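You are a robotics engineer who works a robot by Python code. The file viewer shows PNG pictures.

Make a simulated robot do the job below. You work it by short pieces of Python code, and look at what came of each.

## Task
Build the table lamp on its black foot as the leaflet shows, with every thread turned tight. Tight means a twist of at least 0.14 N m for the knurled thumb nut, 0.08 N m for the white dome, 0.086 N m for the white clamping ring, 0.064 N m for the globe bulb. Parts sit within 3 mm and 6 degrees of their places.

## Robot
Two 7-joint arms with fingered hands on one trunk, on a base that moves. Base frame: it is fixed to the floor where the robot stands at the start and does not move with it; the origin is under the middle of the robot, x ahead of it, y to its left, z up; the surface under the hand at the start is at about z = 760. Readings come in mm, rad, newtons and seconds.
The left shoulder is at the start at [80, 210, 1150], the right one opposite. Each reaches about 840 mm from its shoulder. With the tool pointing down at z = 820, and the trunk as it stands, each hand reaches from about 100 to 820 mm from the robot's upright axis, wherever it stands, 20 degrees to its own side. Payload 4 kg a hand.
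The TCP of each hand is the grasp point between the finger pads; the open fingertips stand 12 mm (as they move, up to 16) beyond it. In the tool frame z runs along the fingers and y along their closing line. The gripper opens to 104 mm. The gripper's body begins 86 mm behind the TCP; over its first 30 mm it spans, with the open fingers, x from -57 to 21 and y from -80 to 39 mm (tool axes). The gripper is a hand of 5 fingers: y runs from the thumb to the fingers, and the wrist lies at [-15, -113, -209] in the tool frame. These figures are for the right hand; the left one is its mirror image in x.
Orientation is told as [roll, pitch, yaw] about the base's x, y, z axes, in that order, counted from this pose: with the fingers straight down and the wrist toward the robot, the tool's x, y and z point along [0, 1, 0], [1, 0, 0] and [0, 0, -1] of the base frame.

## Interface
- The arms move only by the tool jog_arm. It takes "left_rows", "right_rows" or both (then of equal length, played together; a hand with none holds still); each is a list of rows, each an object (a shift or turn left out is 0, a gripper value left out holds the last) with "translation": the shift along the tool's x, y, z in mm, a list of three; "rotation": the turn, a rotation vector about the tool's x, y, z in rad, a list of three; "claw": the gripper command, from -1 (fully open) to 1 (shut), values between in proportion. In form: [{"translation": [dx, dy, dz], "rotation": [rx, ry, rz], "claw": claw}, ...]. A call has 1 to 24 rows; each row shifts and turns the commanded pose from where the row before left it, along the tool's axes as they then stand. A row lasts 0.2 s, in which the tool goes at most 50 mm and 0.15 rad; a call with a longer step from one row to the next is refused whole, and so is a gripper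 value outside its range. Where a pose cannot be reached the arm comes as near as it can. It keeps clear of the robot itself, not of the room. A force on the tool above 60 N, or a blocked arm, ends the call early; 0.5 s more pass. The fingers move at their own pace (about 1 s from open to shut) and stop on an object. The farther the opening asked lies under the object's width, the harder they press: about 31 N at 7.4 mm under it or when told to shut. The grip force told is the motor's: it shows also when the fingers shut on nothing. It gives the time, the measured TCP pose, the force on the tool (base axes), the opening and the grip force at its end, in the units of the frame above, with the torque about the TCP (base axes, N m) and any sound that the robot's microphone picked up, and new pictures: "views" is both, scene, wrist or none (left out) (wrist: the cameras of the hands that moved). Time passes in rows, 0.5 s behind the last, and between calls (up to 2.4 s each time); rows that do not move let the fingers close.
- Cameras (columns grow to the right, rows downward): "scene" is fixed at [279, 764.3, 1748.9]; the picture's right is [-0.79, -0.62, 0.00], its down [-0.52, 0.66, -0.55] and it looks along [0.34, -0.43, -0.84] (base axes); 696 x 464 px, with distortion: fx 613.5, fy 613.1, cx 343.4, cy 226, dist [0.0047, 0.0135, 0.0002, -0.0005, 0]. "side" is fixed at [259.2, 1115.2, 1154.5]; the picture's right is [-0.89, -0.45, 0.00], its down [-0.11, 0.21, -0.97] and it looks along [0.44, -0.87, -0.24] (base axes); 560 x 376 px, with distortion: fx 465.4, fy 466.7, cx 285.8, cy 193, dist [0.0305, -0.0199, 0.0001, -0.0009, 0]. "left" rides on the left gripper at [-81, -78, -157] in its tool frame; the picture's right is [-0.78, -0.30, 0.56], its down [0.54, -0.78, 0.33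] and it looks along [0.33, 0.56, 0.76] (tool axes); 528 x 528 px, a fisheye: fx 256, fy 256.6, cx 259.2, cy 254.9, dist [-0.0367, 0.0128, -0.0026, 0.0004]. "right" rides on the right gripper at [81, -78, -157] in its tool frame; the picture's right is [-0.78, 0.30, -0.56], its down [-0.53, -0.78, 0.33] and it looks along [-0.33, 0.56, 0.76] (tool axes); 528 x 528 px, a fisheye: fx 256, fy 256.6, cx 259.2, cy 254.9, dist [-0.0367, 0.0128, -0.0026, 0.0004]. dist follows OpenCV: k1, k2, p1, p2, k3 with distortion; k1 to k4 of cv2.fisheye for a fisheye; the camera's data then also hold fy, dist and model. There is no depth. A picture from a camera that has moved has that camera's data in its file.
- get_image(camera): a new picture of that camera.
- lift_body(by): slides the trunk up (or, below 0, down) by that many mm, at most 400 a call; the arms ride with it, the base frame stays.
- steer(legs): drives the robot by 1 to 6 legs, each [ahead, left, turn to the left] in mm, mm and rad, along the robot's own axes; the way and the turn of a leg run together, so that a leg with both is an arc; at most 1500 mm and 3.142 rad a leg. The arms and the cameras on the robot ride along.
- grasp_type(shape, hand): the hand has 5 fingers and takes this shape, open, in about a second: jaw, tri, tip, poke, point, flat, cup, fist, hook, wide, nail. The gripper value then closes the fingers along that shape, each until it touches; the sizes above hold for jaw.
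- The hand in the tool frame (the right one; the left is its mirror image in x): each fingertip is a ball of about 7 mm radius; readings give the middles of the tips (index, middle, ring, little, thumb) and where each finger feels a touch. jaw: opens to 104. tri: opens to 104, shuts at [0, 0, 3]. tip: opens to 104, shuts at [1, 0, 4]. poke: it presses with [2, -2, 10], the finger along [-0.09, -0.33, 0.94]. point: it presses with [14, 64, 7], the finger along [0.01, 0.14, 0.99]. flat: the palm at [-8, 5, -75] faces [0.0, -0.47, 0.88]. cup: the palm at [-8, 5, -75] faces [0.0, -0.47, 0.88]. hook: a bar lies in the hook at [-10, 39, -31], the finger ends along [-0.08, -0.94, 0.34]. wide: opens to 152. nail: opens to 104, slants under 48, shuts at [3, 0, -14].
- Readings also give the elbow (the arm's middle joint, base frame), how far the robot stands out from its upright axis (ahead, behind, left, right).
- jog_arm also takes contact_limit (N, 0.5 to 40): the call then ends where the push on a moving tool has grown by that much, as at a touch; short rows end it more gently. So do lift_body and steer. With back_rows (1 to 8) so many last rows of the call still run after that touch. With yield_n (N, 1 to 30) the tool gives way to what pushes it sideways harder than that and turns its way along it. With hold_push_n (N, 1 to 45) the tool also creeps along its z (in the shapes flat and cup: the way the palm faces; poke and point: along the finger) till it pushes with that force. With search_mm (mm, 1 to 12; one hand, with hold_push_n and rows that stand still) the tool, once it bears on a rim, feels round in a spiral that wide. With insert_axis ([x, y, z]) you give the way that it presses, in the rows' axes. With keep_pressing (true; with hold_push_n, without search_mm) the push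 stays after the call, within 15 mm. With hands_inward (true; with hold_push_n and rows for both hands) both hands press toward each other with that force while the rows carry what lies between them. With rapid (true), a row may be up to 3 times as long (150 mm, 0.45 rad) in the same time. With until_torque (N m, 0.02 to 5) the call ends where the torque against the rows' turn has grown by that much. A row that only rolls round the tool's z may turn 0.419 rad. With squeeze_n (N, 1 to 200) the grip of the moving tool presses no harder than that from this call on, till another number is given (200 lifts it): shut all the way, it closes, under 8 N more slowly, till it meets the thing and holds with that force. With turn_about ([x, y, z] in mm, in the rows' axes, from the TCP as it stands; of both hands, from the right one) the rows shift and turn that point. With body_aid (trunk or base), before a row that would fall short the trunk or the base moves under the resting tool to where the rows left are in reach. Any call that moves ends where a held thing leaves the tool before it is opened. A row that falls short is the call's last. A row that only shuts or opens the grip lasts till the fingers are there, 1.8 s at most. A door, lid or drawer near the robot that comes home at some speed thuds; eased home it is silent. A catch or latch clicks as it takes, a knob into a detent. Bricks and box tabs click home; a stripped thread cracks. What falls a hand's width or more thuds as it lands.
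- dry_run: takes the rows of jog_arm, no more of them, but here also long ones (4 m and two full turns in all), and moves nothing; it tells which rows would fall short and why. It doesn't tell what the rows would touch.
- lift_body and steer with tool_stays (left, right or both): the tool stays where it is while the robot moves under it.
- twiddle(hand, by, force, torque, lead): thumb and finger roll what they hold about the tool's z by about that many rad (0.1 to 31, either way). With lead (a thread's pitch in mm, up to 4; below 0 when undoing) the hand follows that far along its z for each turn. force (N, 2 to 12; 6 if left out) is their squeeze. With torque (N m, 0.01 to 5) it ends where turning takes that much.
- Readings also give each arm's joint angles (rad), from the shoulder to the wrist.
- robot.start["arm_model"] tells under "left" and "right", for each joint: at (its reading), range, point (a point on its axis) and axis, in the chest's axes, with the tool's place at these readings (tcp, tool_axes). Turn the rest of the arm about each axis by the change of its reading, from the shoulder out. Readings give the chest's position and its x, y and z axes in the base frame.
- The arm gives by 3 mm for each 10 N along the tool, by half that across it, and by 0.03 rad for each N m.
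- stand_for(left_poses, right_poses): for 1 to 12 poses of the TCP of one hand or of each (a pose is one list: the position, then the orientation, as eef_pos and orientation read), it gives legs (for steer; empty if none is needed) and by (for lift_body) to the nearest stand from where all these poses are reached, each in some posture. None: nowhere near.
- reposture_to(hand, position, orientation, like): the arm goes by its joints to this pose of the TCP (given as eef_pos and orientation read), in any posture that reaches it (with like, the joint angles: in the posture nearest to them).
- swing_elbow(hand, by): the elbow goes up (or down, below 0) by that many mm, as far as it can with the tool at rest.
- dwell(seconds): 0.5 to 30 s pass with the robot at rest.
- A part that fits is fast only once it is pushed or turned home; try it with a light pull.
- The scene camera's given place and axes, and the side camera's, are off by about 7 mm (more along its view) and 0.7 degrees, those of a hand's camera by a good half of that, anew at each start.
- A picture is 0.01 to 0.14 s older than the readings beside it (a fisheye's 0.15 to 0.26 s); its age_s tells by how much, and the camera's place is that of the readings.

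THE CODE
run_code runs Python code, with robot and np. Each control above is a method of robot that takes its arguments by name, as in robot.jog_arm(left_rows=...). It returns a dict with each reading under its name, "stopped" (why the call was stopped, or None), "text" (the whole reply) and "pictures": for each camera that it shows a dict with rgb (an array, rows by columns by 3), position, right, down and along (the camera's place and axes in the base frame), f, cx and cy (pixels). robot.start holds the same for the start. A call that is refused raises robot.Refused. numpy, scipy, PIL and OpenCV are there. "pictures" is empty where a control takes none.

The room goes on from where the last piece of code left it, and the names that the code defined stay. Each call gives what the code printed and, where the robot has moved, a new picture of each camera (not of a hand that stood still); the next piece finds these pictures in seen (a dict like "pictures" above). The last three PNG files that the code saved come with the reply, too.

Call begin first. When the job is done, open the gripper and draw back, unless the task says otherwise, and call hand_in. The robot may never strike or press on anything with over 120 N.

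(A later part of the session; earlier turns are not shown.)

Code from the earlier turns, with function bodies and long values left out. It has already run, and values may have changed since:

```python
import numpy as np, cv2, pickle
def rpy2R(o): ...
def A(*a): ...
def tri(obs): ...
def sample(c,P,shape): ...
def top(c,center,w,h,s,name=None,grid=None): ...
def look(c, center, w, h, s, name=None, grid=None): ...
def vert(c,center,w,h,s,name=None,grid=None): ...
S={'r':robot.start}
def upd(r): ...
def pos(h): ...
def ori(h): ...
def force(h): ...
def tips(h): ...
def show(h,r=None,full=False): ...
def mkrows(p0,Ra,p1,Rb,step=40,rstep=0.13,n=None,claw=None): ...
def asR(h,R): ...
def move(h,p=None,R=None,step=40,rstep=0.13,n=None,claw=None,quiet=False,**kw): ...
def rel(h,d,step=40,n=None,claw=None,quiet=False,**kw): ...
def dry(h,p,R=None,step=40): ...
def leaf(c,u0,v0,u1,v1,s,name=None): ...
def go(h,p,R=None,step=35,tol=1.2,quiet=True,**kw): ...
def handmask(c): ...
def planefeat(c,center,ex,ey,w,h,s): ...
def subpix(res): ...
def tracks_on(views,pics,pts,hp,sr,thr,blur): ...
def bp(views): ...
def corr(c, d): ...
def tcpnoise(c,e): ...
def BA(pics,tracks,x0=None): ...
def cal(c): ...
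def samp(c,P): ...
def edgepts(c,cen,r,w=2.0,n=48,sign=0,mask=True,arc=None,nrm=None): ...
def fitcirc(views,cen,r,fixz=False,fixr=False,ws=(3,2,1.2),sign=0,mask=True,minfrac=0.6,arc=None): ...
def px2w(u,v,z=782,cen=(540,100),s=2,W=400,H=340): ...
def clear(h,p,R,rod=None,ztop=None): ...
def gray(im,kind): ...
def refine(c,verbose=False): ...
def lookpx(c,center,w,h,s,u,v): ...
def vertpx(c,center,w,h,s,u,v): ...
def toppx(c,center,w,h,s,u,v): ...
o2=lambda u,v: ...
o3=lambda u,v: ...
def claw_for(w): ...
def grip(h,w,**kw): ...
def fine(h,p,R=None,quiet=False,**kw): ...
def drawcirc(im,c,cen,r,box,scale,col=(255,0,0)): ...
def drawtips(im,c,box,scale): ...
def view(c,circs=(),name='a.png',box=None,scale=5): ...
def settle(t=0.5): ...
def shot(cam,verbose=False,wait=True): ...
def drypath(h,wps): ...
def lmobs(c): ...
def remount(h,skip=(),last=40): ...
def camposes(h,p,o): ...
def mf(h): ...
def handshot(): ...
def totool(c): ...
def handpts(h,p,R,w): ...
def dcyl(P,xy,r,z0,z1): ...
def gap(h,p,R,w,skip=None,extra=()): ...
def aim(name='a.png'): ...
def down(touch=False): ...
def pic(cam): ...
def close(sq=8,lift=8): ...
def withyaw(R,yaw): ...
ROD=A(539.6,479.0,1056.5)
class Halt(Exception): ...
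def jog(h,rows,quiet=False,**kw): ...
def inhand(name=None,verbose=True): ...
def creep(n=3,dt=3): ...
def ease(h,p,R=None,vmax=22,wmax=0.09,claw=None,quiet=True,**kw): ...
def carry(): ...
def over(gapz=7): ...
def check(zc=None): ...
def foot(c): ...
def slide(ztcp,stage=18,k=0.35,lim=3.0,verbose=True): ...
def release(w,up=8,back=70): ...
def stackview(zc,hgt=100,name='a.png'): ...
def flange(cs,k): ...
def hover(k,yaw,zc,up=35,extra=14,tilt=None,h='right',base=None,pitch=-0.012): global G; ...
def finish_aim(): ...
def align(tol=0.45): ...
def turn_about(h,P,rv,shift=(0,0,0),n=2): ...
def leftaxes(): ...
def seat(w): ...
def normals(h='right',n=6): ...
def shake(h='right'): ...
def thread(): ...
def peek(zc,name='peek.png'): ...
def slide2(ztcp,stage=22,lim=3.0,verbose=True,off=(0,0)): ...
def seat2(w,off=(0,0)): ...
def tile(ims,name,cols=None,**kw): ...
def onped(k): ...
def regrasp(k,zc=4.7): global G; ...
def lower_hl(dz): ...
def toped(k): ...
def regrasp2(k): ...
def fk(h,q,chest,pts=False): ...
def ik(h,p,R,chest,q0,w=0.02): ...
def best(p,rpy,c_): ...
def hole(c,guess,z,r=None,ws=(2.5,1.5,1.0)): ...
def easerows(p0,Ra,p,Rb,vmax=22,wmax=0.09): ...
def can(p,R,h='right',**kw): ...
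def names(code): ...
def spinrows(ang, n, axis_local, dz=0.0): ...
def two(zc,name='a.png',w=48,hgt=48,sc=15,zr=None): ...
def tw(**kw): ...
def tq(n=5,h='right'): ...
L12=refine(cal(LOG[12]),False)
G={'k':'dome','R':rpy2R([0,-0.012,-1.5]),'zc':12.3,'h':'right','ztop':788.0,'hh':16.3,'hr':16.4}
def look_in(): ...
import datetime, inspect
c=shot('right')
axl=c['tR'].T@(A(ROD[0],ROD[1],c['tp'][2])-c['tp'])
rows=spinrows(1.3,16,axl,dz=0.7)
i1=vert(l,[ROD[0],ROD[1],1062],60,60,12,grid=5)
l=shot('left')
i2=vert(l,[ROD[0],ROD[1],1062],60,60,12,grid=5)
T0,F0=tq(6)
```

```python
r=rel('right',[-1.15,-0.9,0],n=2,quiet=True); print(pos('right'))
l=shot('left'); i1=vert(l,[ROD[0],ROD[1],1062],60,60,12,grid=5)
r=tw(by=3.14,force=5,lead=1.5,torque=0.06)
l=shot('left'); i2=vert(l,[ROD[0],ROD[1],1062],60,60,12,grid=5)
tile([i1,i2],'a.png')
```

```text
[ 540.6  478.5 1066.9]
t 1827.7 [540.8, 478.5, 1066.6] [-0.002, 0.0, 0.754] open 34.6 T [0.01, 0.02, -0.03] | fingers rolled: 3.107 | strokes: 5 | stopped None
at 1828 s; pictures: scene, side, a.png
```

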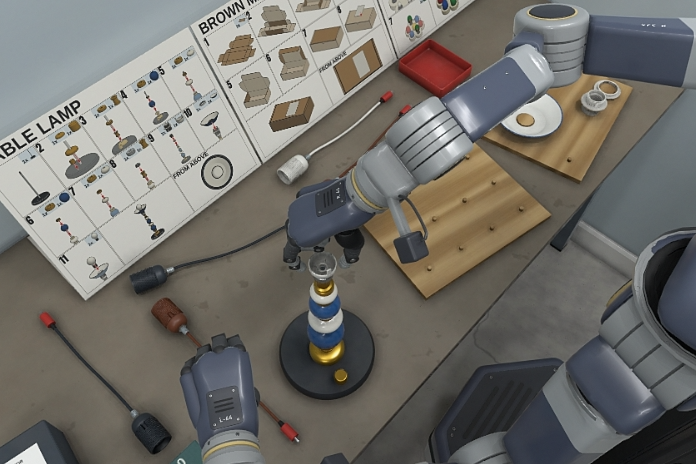

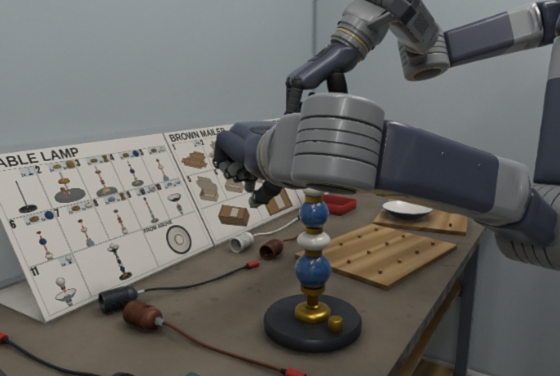

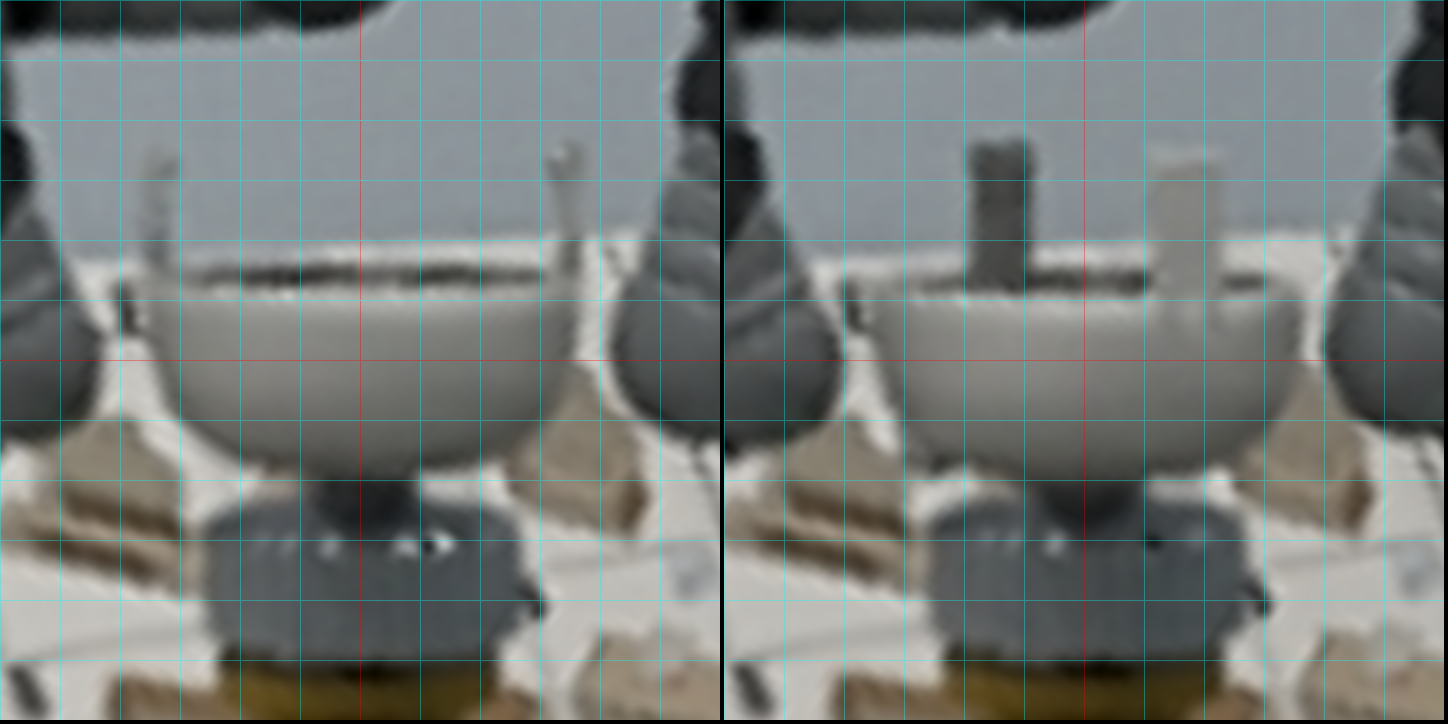

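```python
ims=[]
for i in range(4):
    r=tw(by=1.2,force=5,lead=1.5,torque=0.06)
    l=shot('left'); ims.append(vert(l,[ROD[0],ROD[1],1062],56,50,12,grid=5))
    if 'torque' in r['text'].split('chest axes')[1] or r['stopped']: break
tile(ims,'a.png',cols=2)
```

```text
t 1837.2 [540.2, 479.0, 1066.2] [-0.002, 0.0, 0.754] open 32.8 T [0.0, 0.02, 0.02] | fingers rolled: 1.204 | strokes: 3 | stopped None 
t 1846.8 [540.7, 478.5, 1065.9] [-0.002, 0.0, 0.754] open 29.0 T [-0.01, -0.01, 0.01] | fingers rolled: 1.204 | strokes: 3 | stopped None 
t 1856.3 [540.8, 478.6, 1066.1] [-0.002, 0.0, 0.754] open 34.0 T [0.0, -0.01, -0.02] | fingers rolled: 1.204 | strokes: 3 | stopped None 
t 1866.3 [540.9, 478.7, 1065.8] [-0.002, 0.0, 0.754] open 36.6 T [0.03, 0.0, -0.02] | fingers rolled: 1.204 | strokes: 3 | stopped None
at 1867 s; pictures: scene, side, a.png
```

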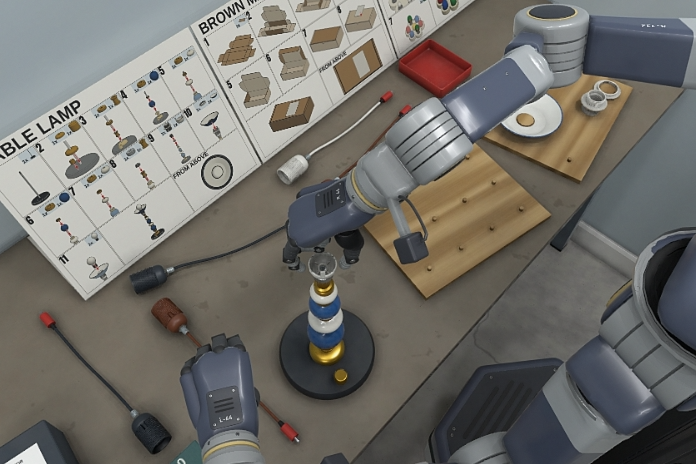

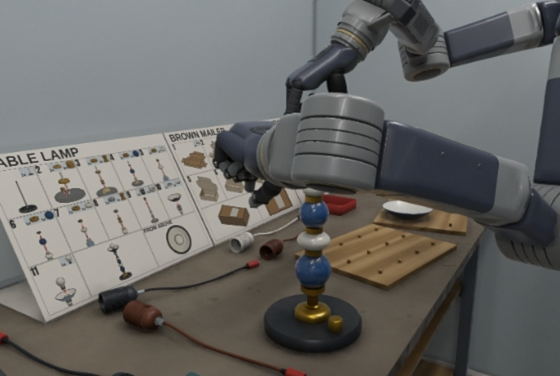

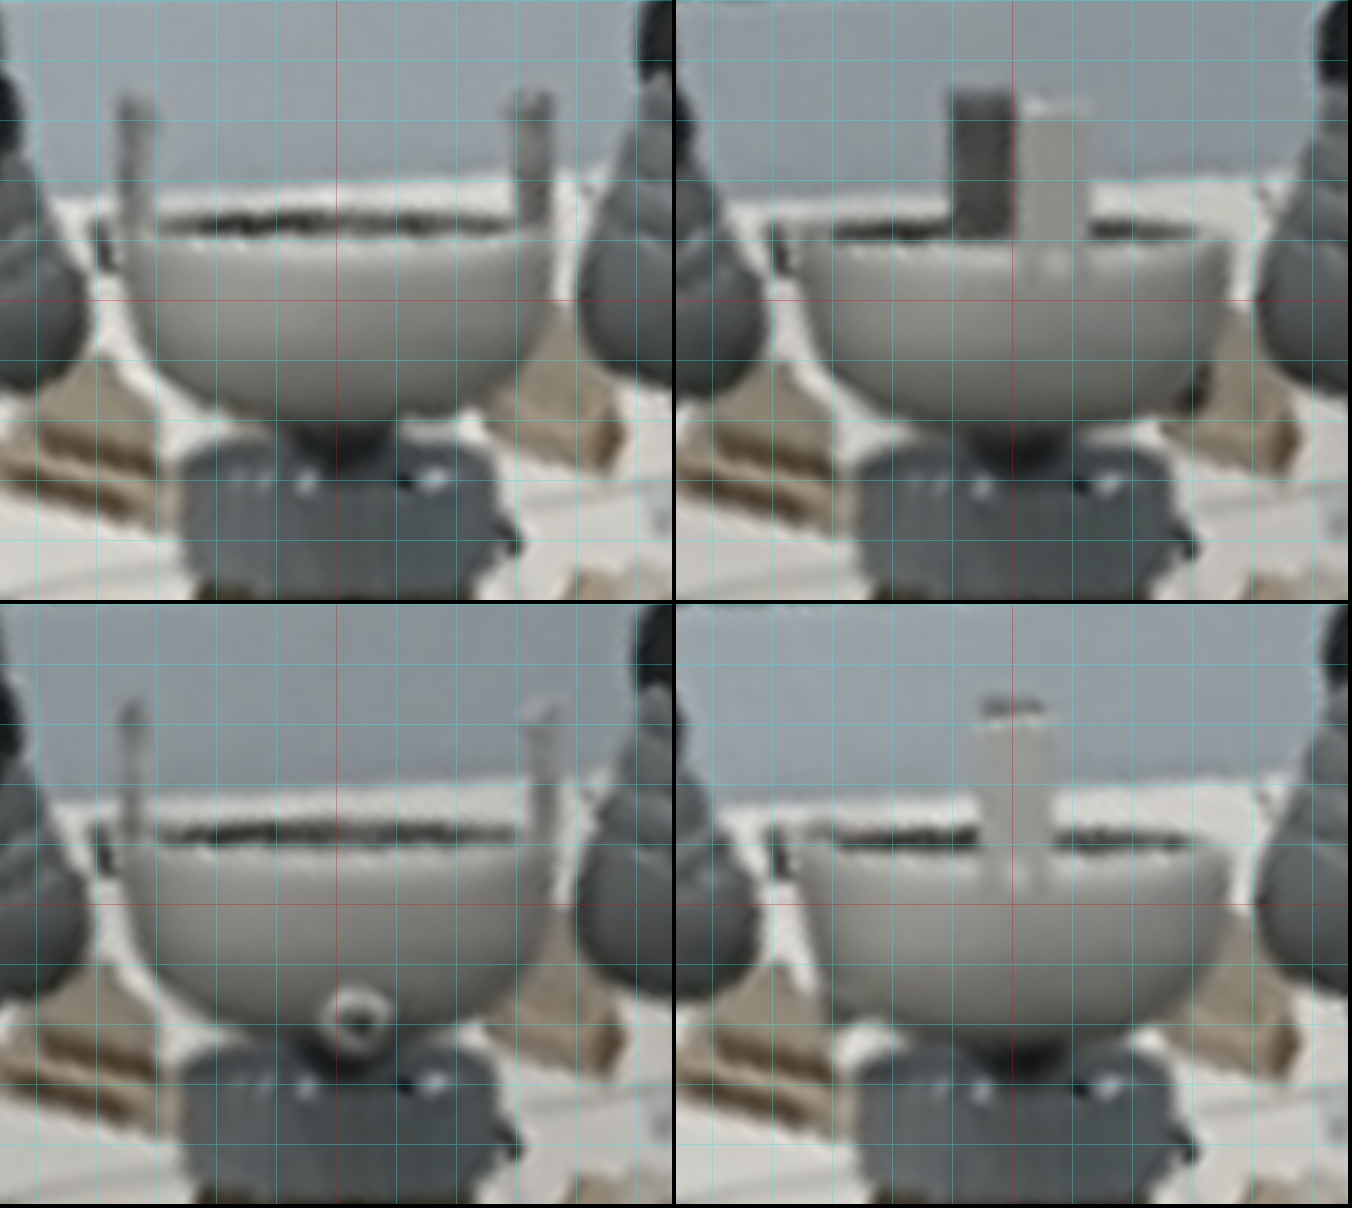

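```python
ims=[]
for i in range(4):
    r=tw(by=1.2,force=5,lead=1.4,torque=0.06)
    l=shot('left'); ims.append(vert(l,[ROD[0],ROD[1],1060],56,50,12,grid=5))
    if r['stopped'] or r.get('fingers rolled',1.2)<1.1: break
tile(ims,'a.png',cols=2); print([k for k in r.keys() if 'roll' in k or 'stro' in k])
```

```text
t 1875.7 [540.9, 478.8, 1065.7] [-0.002, 0.0, 0.754] open 31.7 T [-0.02, 0.0, 0.02] | fingers rolled: 1.222 | strokes: 3 | stopped None 
t 1885.2 [540.9, 478.8, 1065.4] [-0.002, 0.0, 0.754] open 38.4 T [0.0, -0.02, 0.04] | fingers rolled: 1.222 | strokes: 3 | stopped None 
t 1894.5 [540.9, 478.8, 1065.4] [-0.002, 0.0, 0.754] open 34.5 T [-0.02, 0.02, -0.01] | fingers rolled: 1.222 | strokes: 3 | stopped None 
t 1903.9 [540.4, 478.9, 1064.8] [-0.002, 0.0, 0.754] open 32.6 T [-0.05, 0.01, 0.01] | fingers rolled: 1.222 | strokes: 3 | stopped None 
['fingers rolled', 'strokes']
at 1904 s; pictures: scene, side, a.png
```

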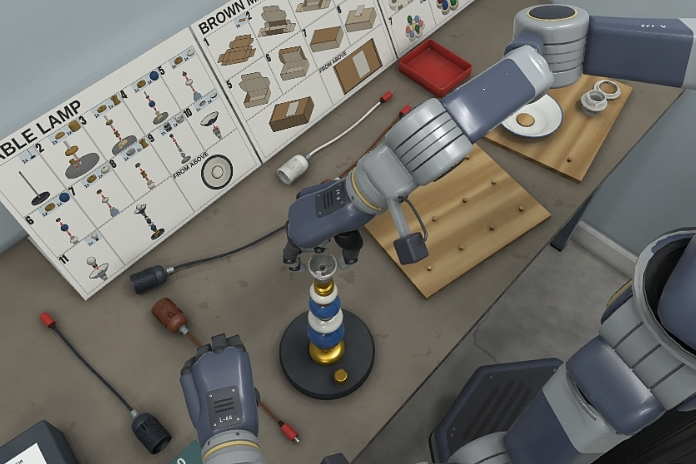

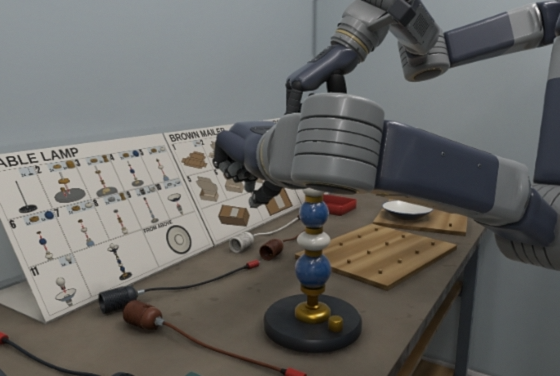

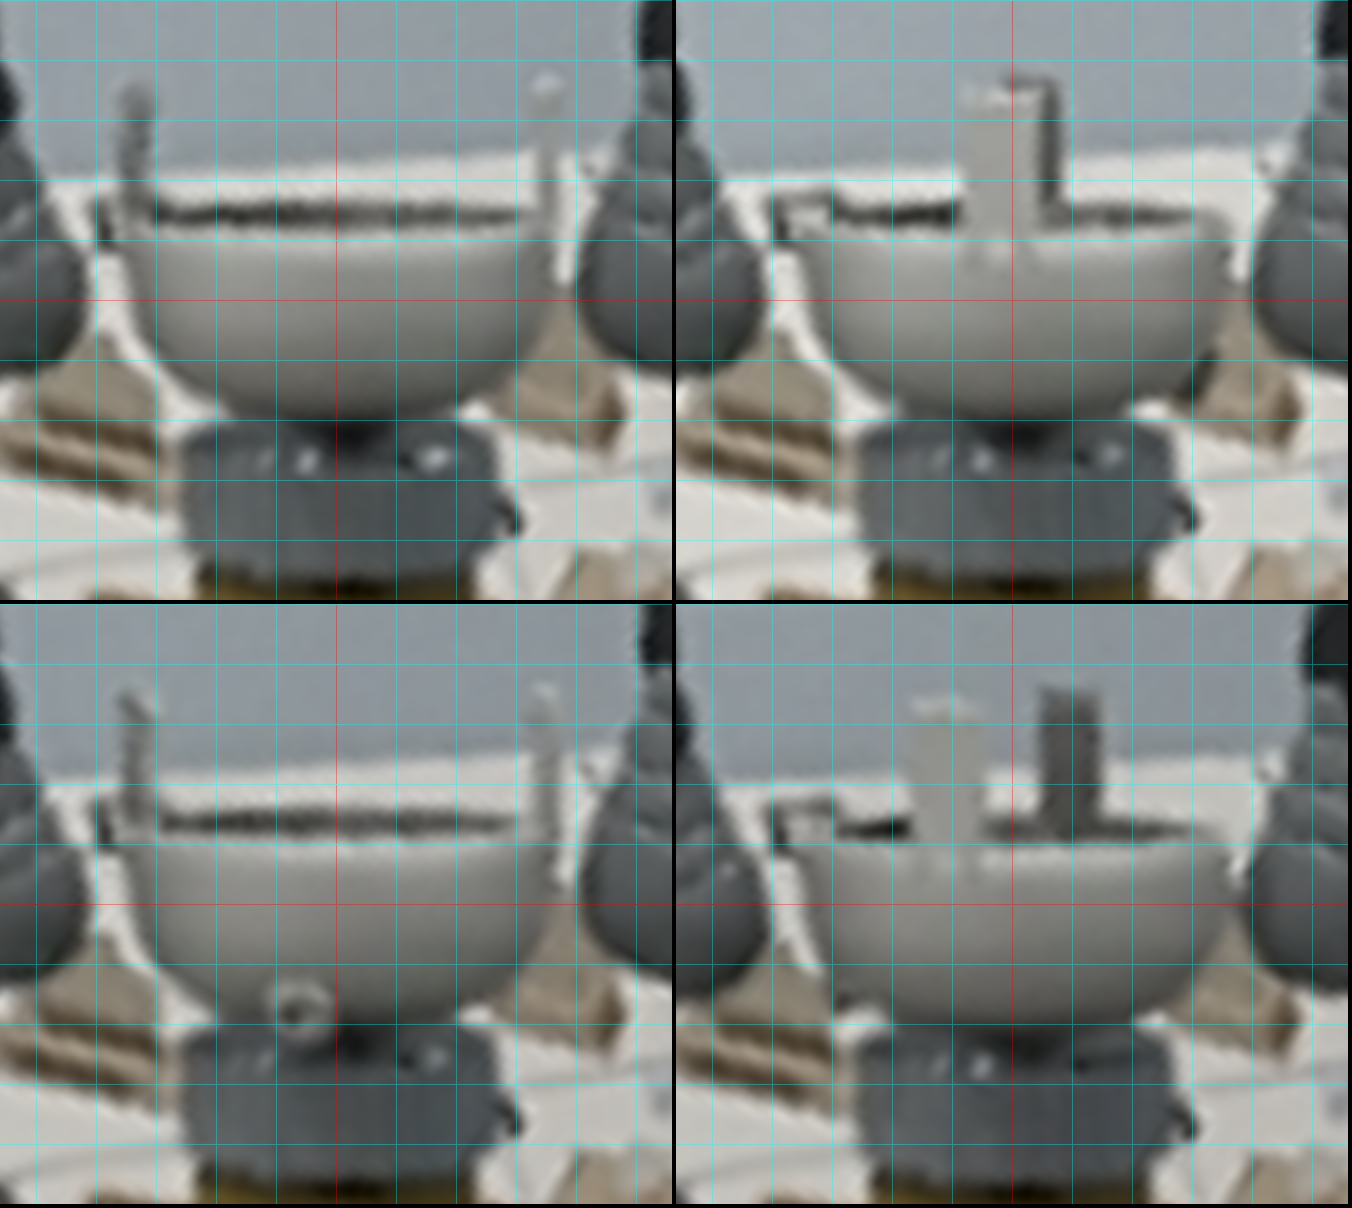

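```python
ims=[]
for i in range(4):
    r=tw(by=0.6,force=5,lead=1.4,torque=0.06)
    l=shot('left'); ims.append(vert(l,[ROD[0],ROD[1],1060],56,50,12,grid=5))
    if r['stopped'] or r.get('fingers rolled',0.6)<0.5: break
tile(ims,'a.png',cols=2)
```

```text
t 1911.5 [540.3, 478.9, 1064.7] [-0.002, 0.0, 0.754] open 31.1 T [-0.01, 0.0, 0.0] | fingers rolled: 0.628 | strokes: 2 | stopped None 
t 1919.0 [540.4, 479.0, 1064.8] [-0.002, 0.0, 0.754] open 31.9 T [0.03, -0.01, 0.01] | fingers rolled: 0.593 | strokes: 2 | stopped None 
t 1926.5 [540.3, 479.0, 1064.8] [-0.002, 0.0, 0.754] open 32.3 T [0.0, -0.05, 0.03] | fingers rolled: 0.593 | strokes: 2 | stopped None 
t 1934.1 [540.2, 478.8, 1064.5] [-0.002, 0.0, 0.754] open 31.1 T [0.0, -0.02, -0.03] | fingers rolled: 0.611 | strokes: 2 | stopped None
at 1935 s; pictures: scene, side, a.png
```

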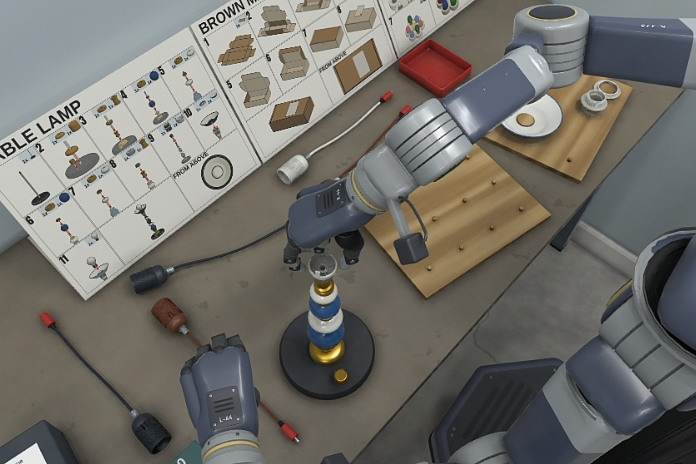

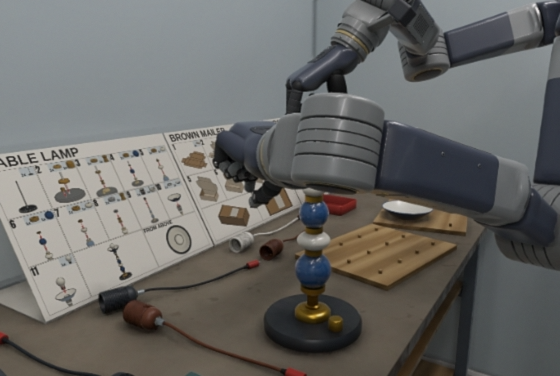

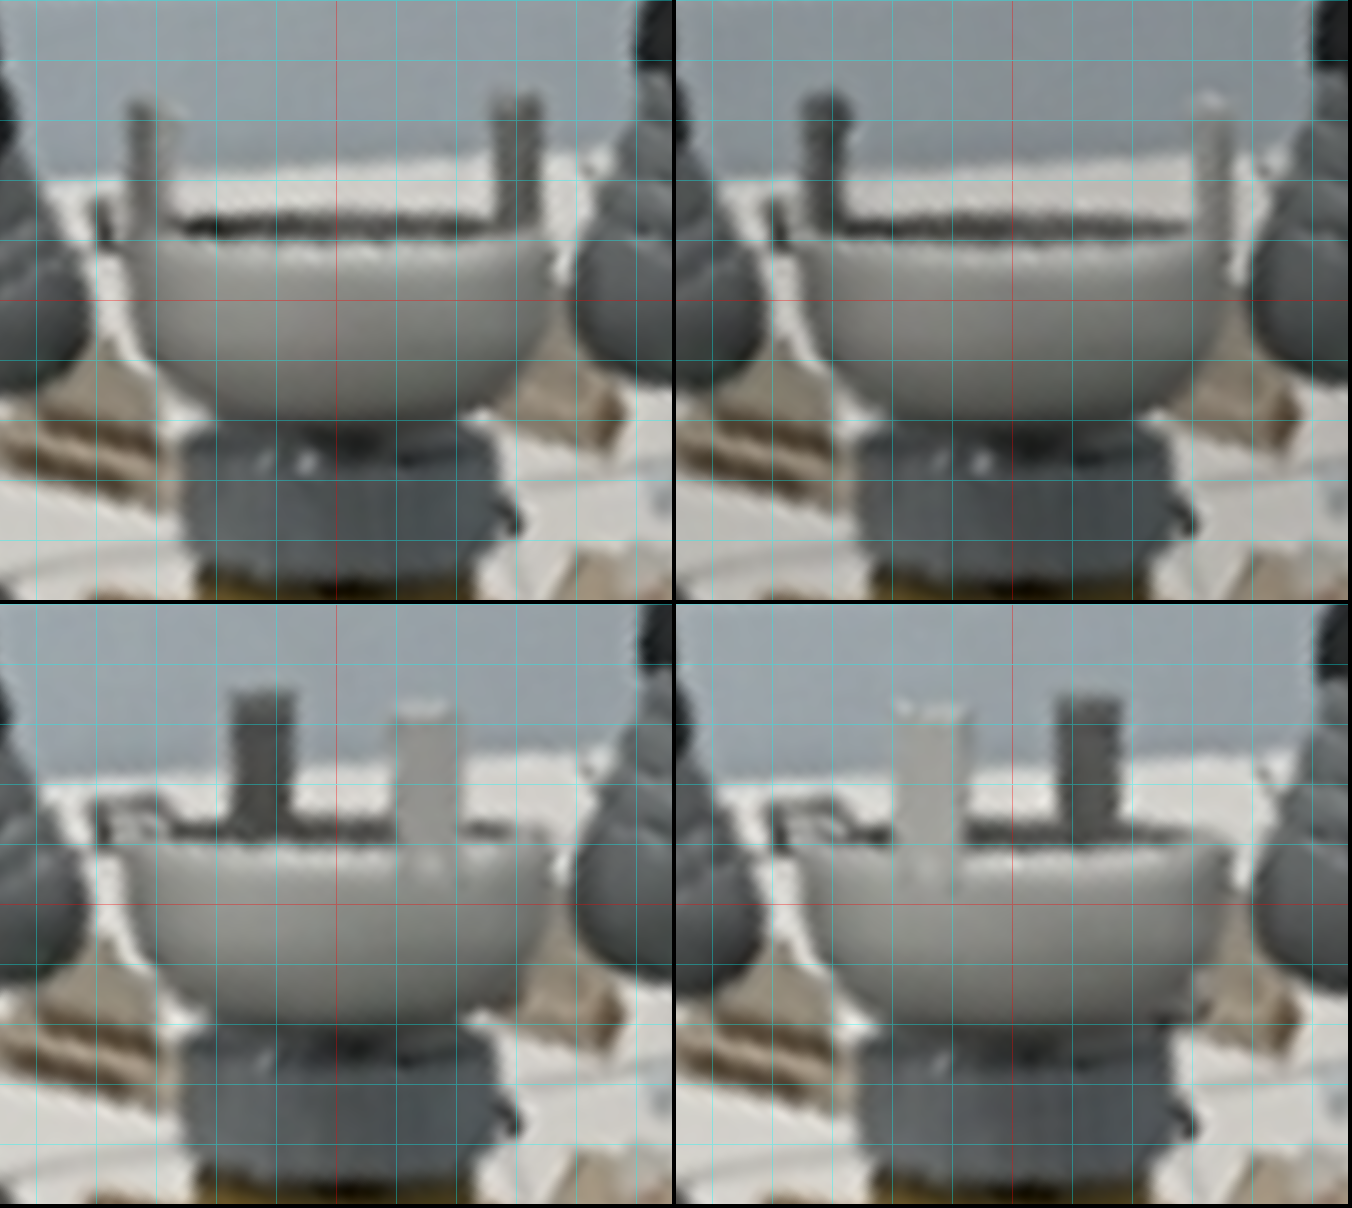

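```python
ims=[]
for i in range(6):
    r=tw(by=0.6,force=5,lead=1.4,torque=0.06)
    l=shot('left'); ims.append(vert(l,[ROD[0],ROD[1],1060],56,50,11,grid=5))
    if r['stopped'] or r.get('fingers rolled',0.6)<0.5: break
tile(ims,'a.png',cols=3)
```

```text
t 1941.6 [540.2, 478.8, 1064.5] [-0.002, 0.0, 0.754] open 36.7 T [0.0, 0.02, 0.03] | fingers rolled: 0.611 | strokes: 2 | stopped None 
t 1949.1 [540.2, 478.8, 1064.5] [-0.002, 0.0, 0.754] open 32.6 T [0.01, 0.03, 0.04] | fingers rolled: 0.628 | strokes: 2 | stopped None 
t 1956.9 [539.9, 478.1, 1063.9] [-0.002, 0.0, 0.754] open 33.7 T [-0.02, -0.05, 0.01] | fingers rolled: 0.593 | strokes: 2 | stopped None 
t 1964.3 [540.1, 478.1, 1064.1] [-0.002, 0.0, 0.754] open 35.3 T [0.04, 0.0, -0.02] | fingers rolled: 0.506 | strokes: 2 | stopped: the twist at the wrist rose to the torque asked for | stopped the twist at the wrist rose to the torque asked for
at 1965 s; pictures: scene, side, a.png
```

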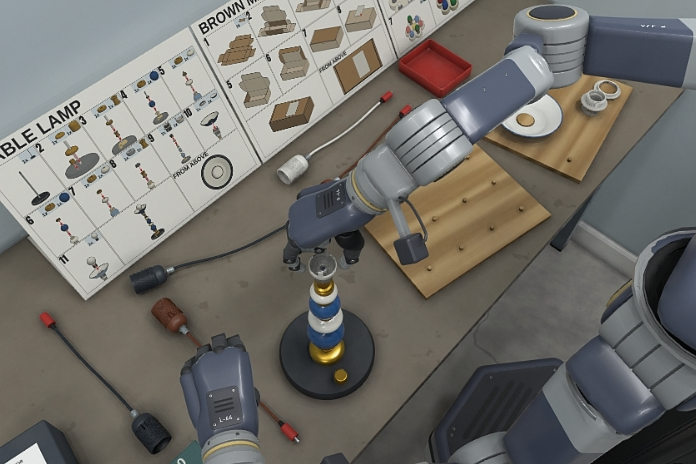

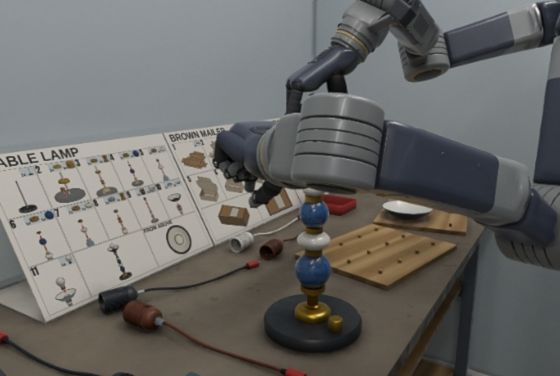

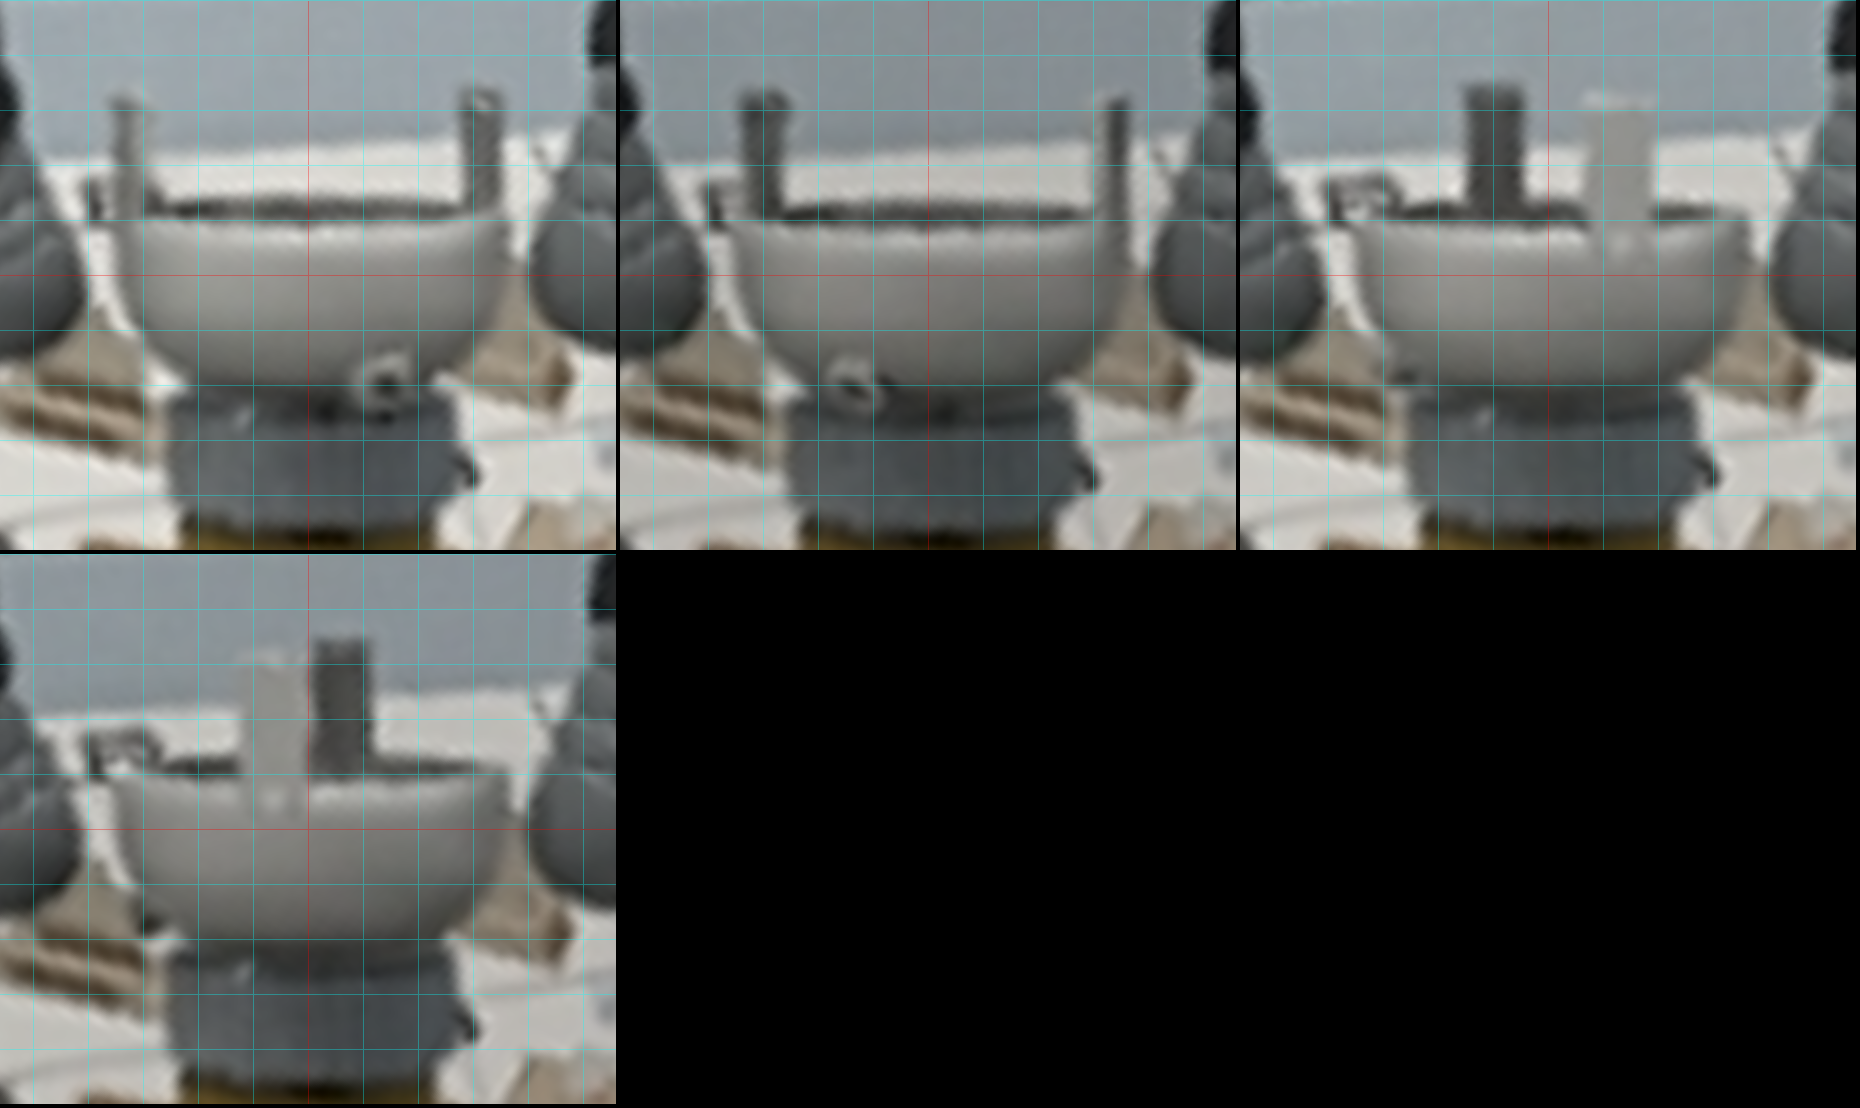

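```python
grip('right',42)
Tb,Fb=tq(12); print('bias',Tb,Fb)
c=shot('right'); print(c['tp'], c['tR'].T@(A(ROD[0],ROD[1],c['tp'][2])-c['tp']))
r=jog('right',[{'claw':1}],squeeze_n=10)
T,F=tq(8); print('closed',T-Tb,F-Fb,pos('right'),S['r']['right_opening'],S['r']['right_gripper_force'],S['r'].get('right_touch'))
two(1060,'a.png',56,50,12)
```

```text
right t 1965.2 pos [540.1, 478.1, 1064.1] rpy [-0.002, 0.0, 0.754] F [-0.6, -0.1, 0.0] T [0.02, -0.03, -0.03] open 41.7 grip 0.0 stop None
    {'left_mean force': [-0.18, -0.02, 0.25], 'right_mean force': [0.07, 0.26, -0.03], "right joints allow a turn about the tool's z of": [1.396, -1.571]}
bias [-0.006  0.002  0.002] [ 0.022 -0.016  0.088]
[ 540.536  477.731 1063.495] [ 1.566  0.183 -0.003]
right t 1973.2 pos [540.2, 478.3, 1063.7] rpy [-0.002, 0.0, 0.754] F [0.7, 1.0, 0.3] T [-0.04, 0.01, 0.06] open 30.7 grip 10.2 stop None
    {'left_mean force': [-0.2, 0.13, -0.24], 'right_mean force': [0.41, 0.13, 0.06], 'right_touch': [[-0.2, 17.3, 2.8], None, None, None, [0.0, -17.4, 2.7]], "right joints allow a turn about the tool's z of": [1.396, -1.571]}
closed [0.006 0.018 0.016] [ 0.282  1.235 -0.181] [ 539.8  478.4 1063.9] 28.6 10.0 [[0.4, 17.1, 3.7], None, None, None, [-0.3, -17.7, 2.4]]
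tp [ 540.243  478.002 1063.387] F [-0.82, 1.24, 0.17] 28.8 9.5
at 1978 s; pictures: scene, right, side, a.png
```

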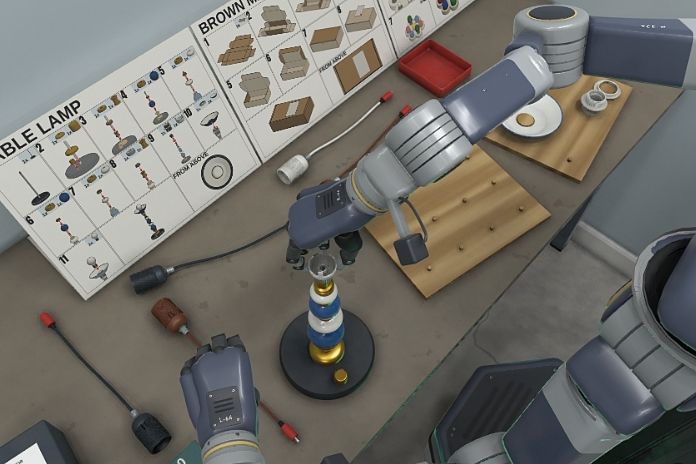

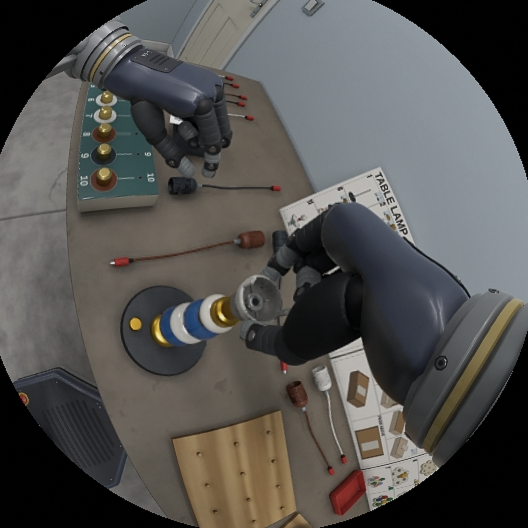

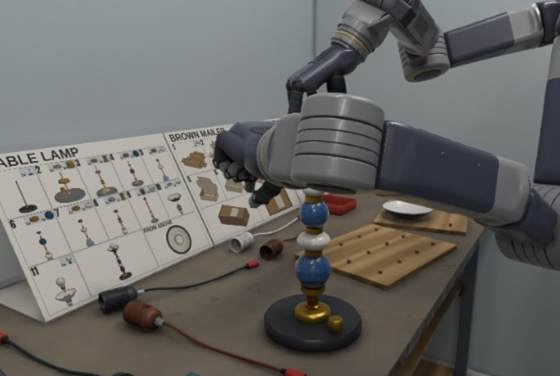

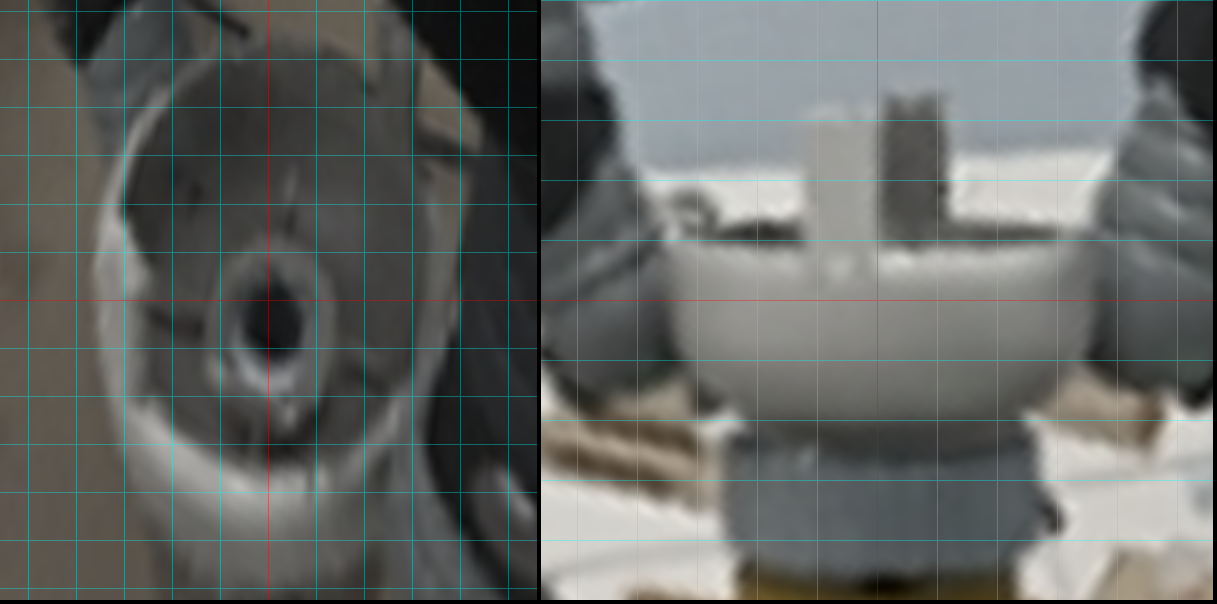

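```python
axl=A(0.8,0.0,0); DOME=[]
def tighten(n,step=0.035,target=0.11,m=8,log=DOME,dz=0):
    for i in range(n):
        jog('right',spinrows(step,2,axl,dz),quiet=True); T,F=tq(m)
        yaw=S['r']['right_orientation'][2]; log.append((yaw,T[2]-Tb[2]))
        print('yaw',yaw,'Tz',round(T[2]-Tb[2],3),'F',(F-Fb).round(1),'open',S['r']['right_opening'],S['r']['right_gripper_force'],S['r'].get('right_touch'))
        if T[2]-Tb[2]>target or np.linalg.norm((F-Fb)[:2])>3: break
tighten(6,target=0.10)
l=shot('left'); vert(l,[ROD[0],ROD[1],1060],56,50,12,'a.png',grid=5);
```

```text
yaw 0.719 Tz 0.045 F [-1.7  0.8  0. ] open 28.4 9.9 [[-0.1, 17.8, 3.9], None, None, None, [-0.7, -17.8, 1.7]]
yaw 0.683 Tz 0.132 F [-0.8 -0.2 -0. ] open 31.0 10.1 [[0.0, 17.1, 3.4], None, None, None, [-0.3, -18.1, 2.1]]
at 1988 s; pictures: scene, right, side, a.png
```

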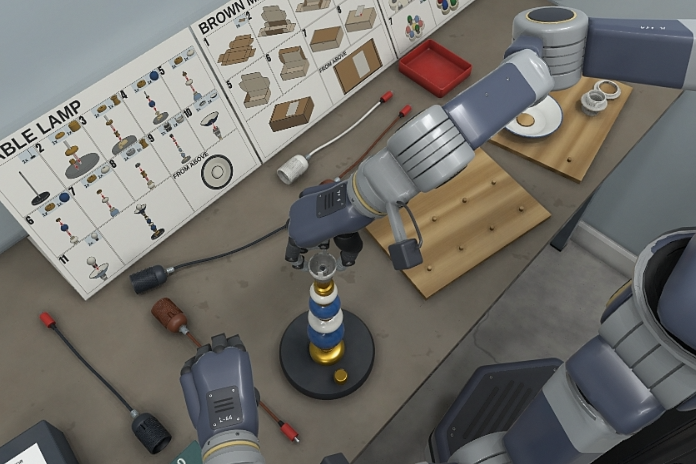

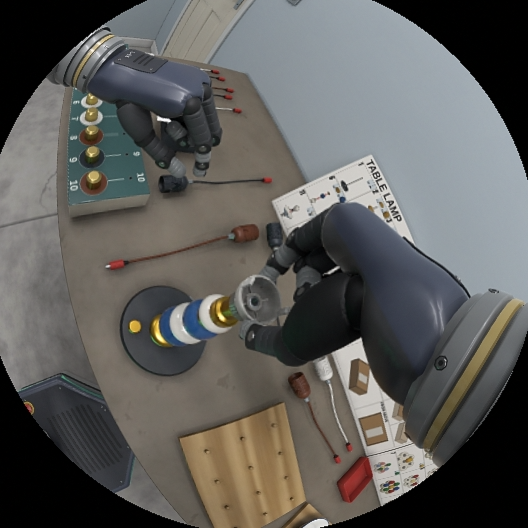

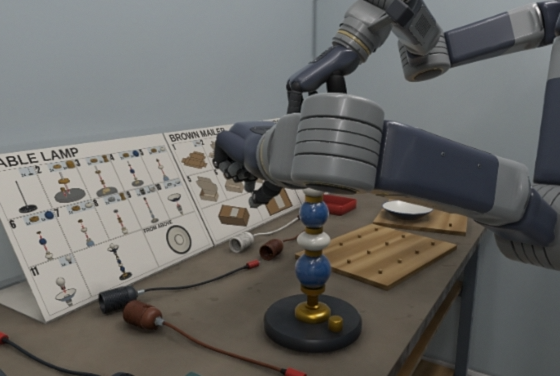

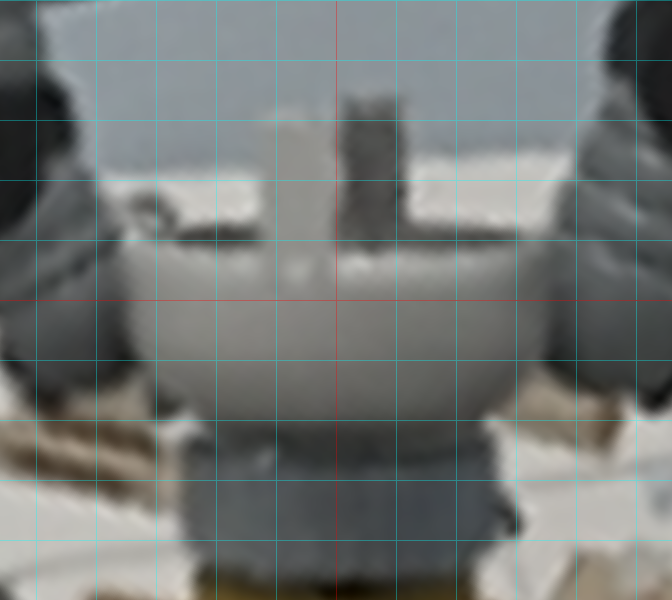

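```python
T,F=tq(16); print(T-Tb,F-Fb)
l1=shot('left')
grip('right',44)
T,F=tq(10); print('open',T-Tb,F-Fb)
l2=shot('left'); tile([vert(l1,[ROD[0],ROD[1],1060],56,50,12,grid=5),vert(l2,[ROD[0],ROD[1],1060],56,50,12,grid=5)],'a.png');
```

```text
[ 0.018 -0.002  0.144] [-0.325 -1.242 -0.063]
right t 1997.8 pos [539.9, 478.8, 1064.3] rpy [-0.001, 0.0, 0.679] F [-0.5, 0.2, 0.2] T [0.01, 0.03, 0.03] open 44.1 grip 0.2 stop None
    {'left_mean force': [-0.01, 0.01, -0.11], 'right_mean force': [-0.02, -0.35, -0.81], "right joints allow a turn about the tool's z of": [1.396, -1.571]}
open [ 0.008 -0.012 -0.011] [-0.196  0.017 -0.118]
at 2003 s; pictures: scene, right, side, a.png
```

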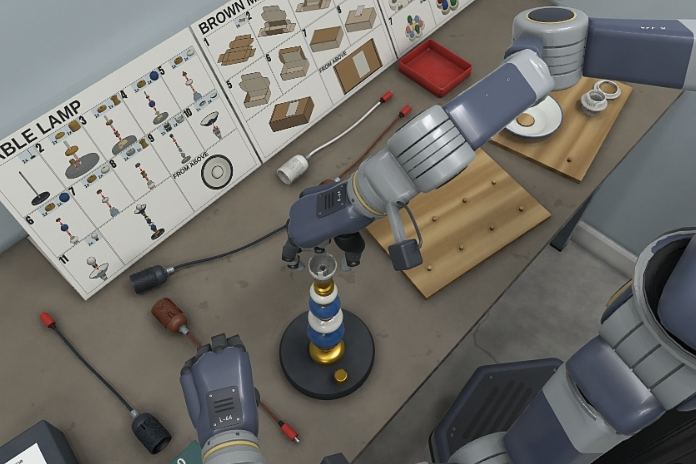

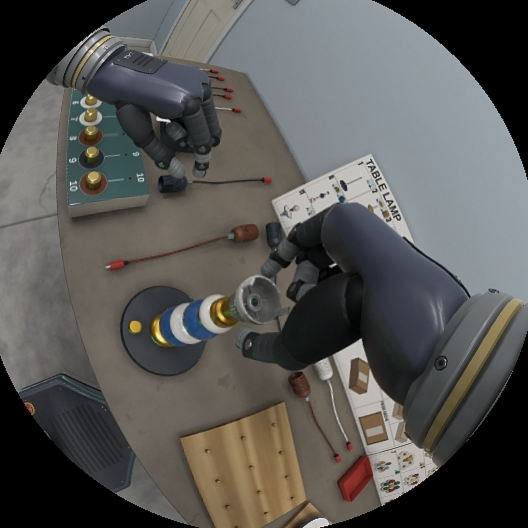

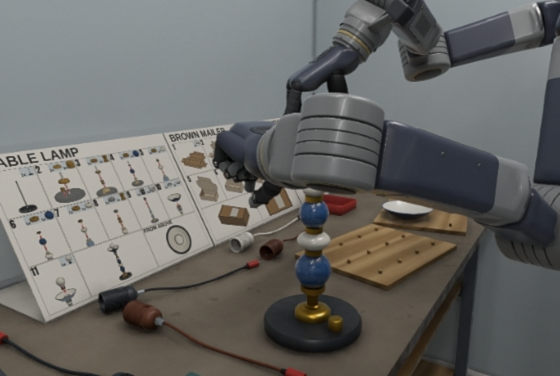

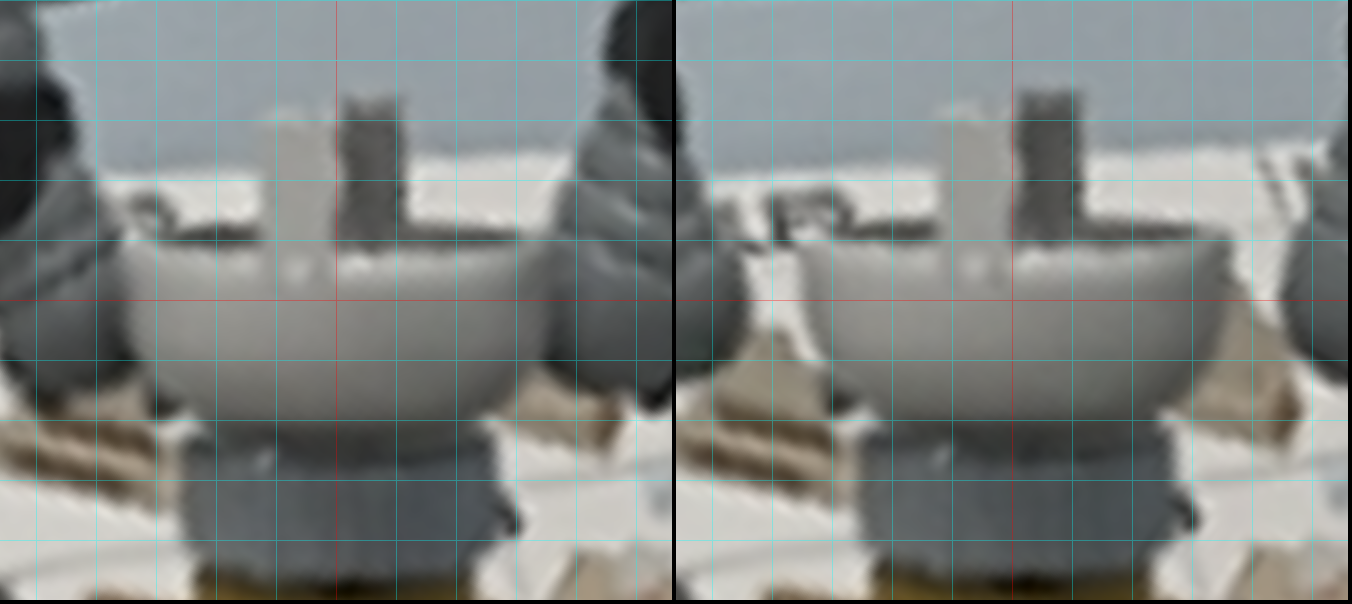

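```python
r=rel('right',[0,0,30],step=6,quiet=True)
c=shot('right'); l=shot('left',wait=False); G['domeR']=c; G['domeL']=l
tile([top(c,[ROD[0],ROD[1],1065],60,60,12,grid=5),vert(l,[ROD[0],ROD[1],1060],60,60,12,grid=5)],'b.png')
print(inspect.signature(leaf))
leaf(L12,0,0,440,310,4.3,'a.png');
```

```text
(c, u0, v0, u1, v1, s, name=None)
at 2005 s; pictures: scene, right, side, b.png, a.png
```

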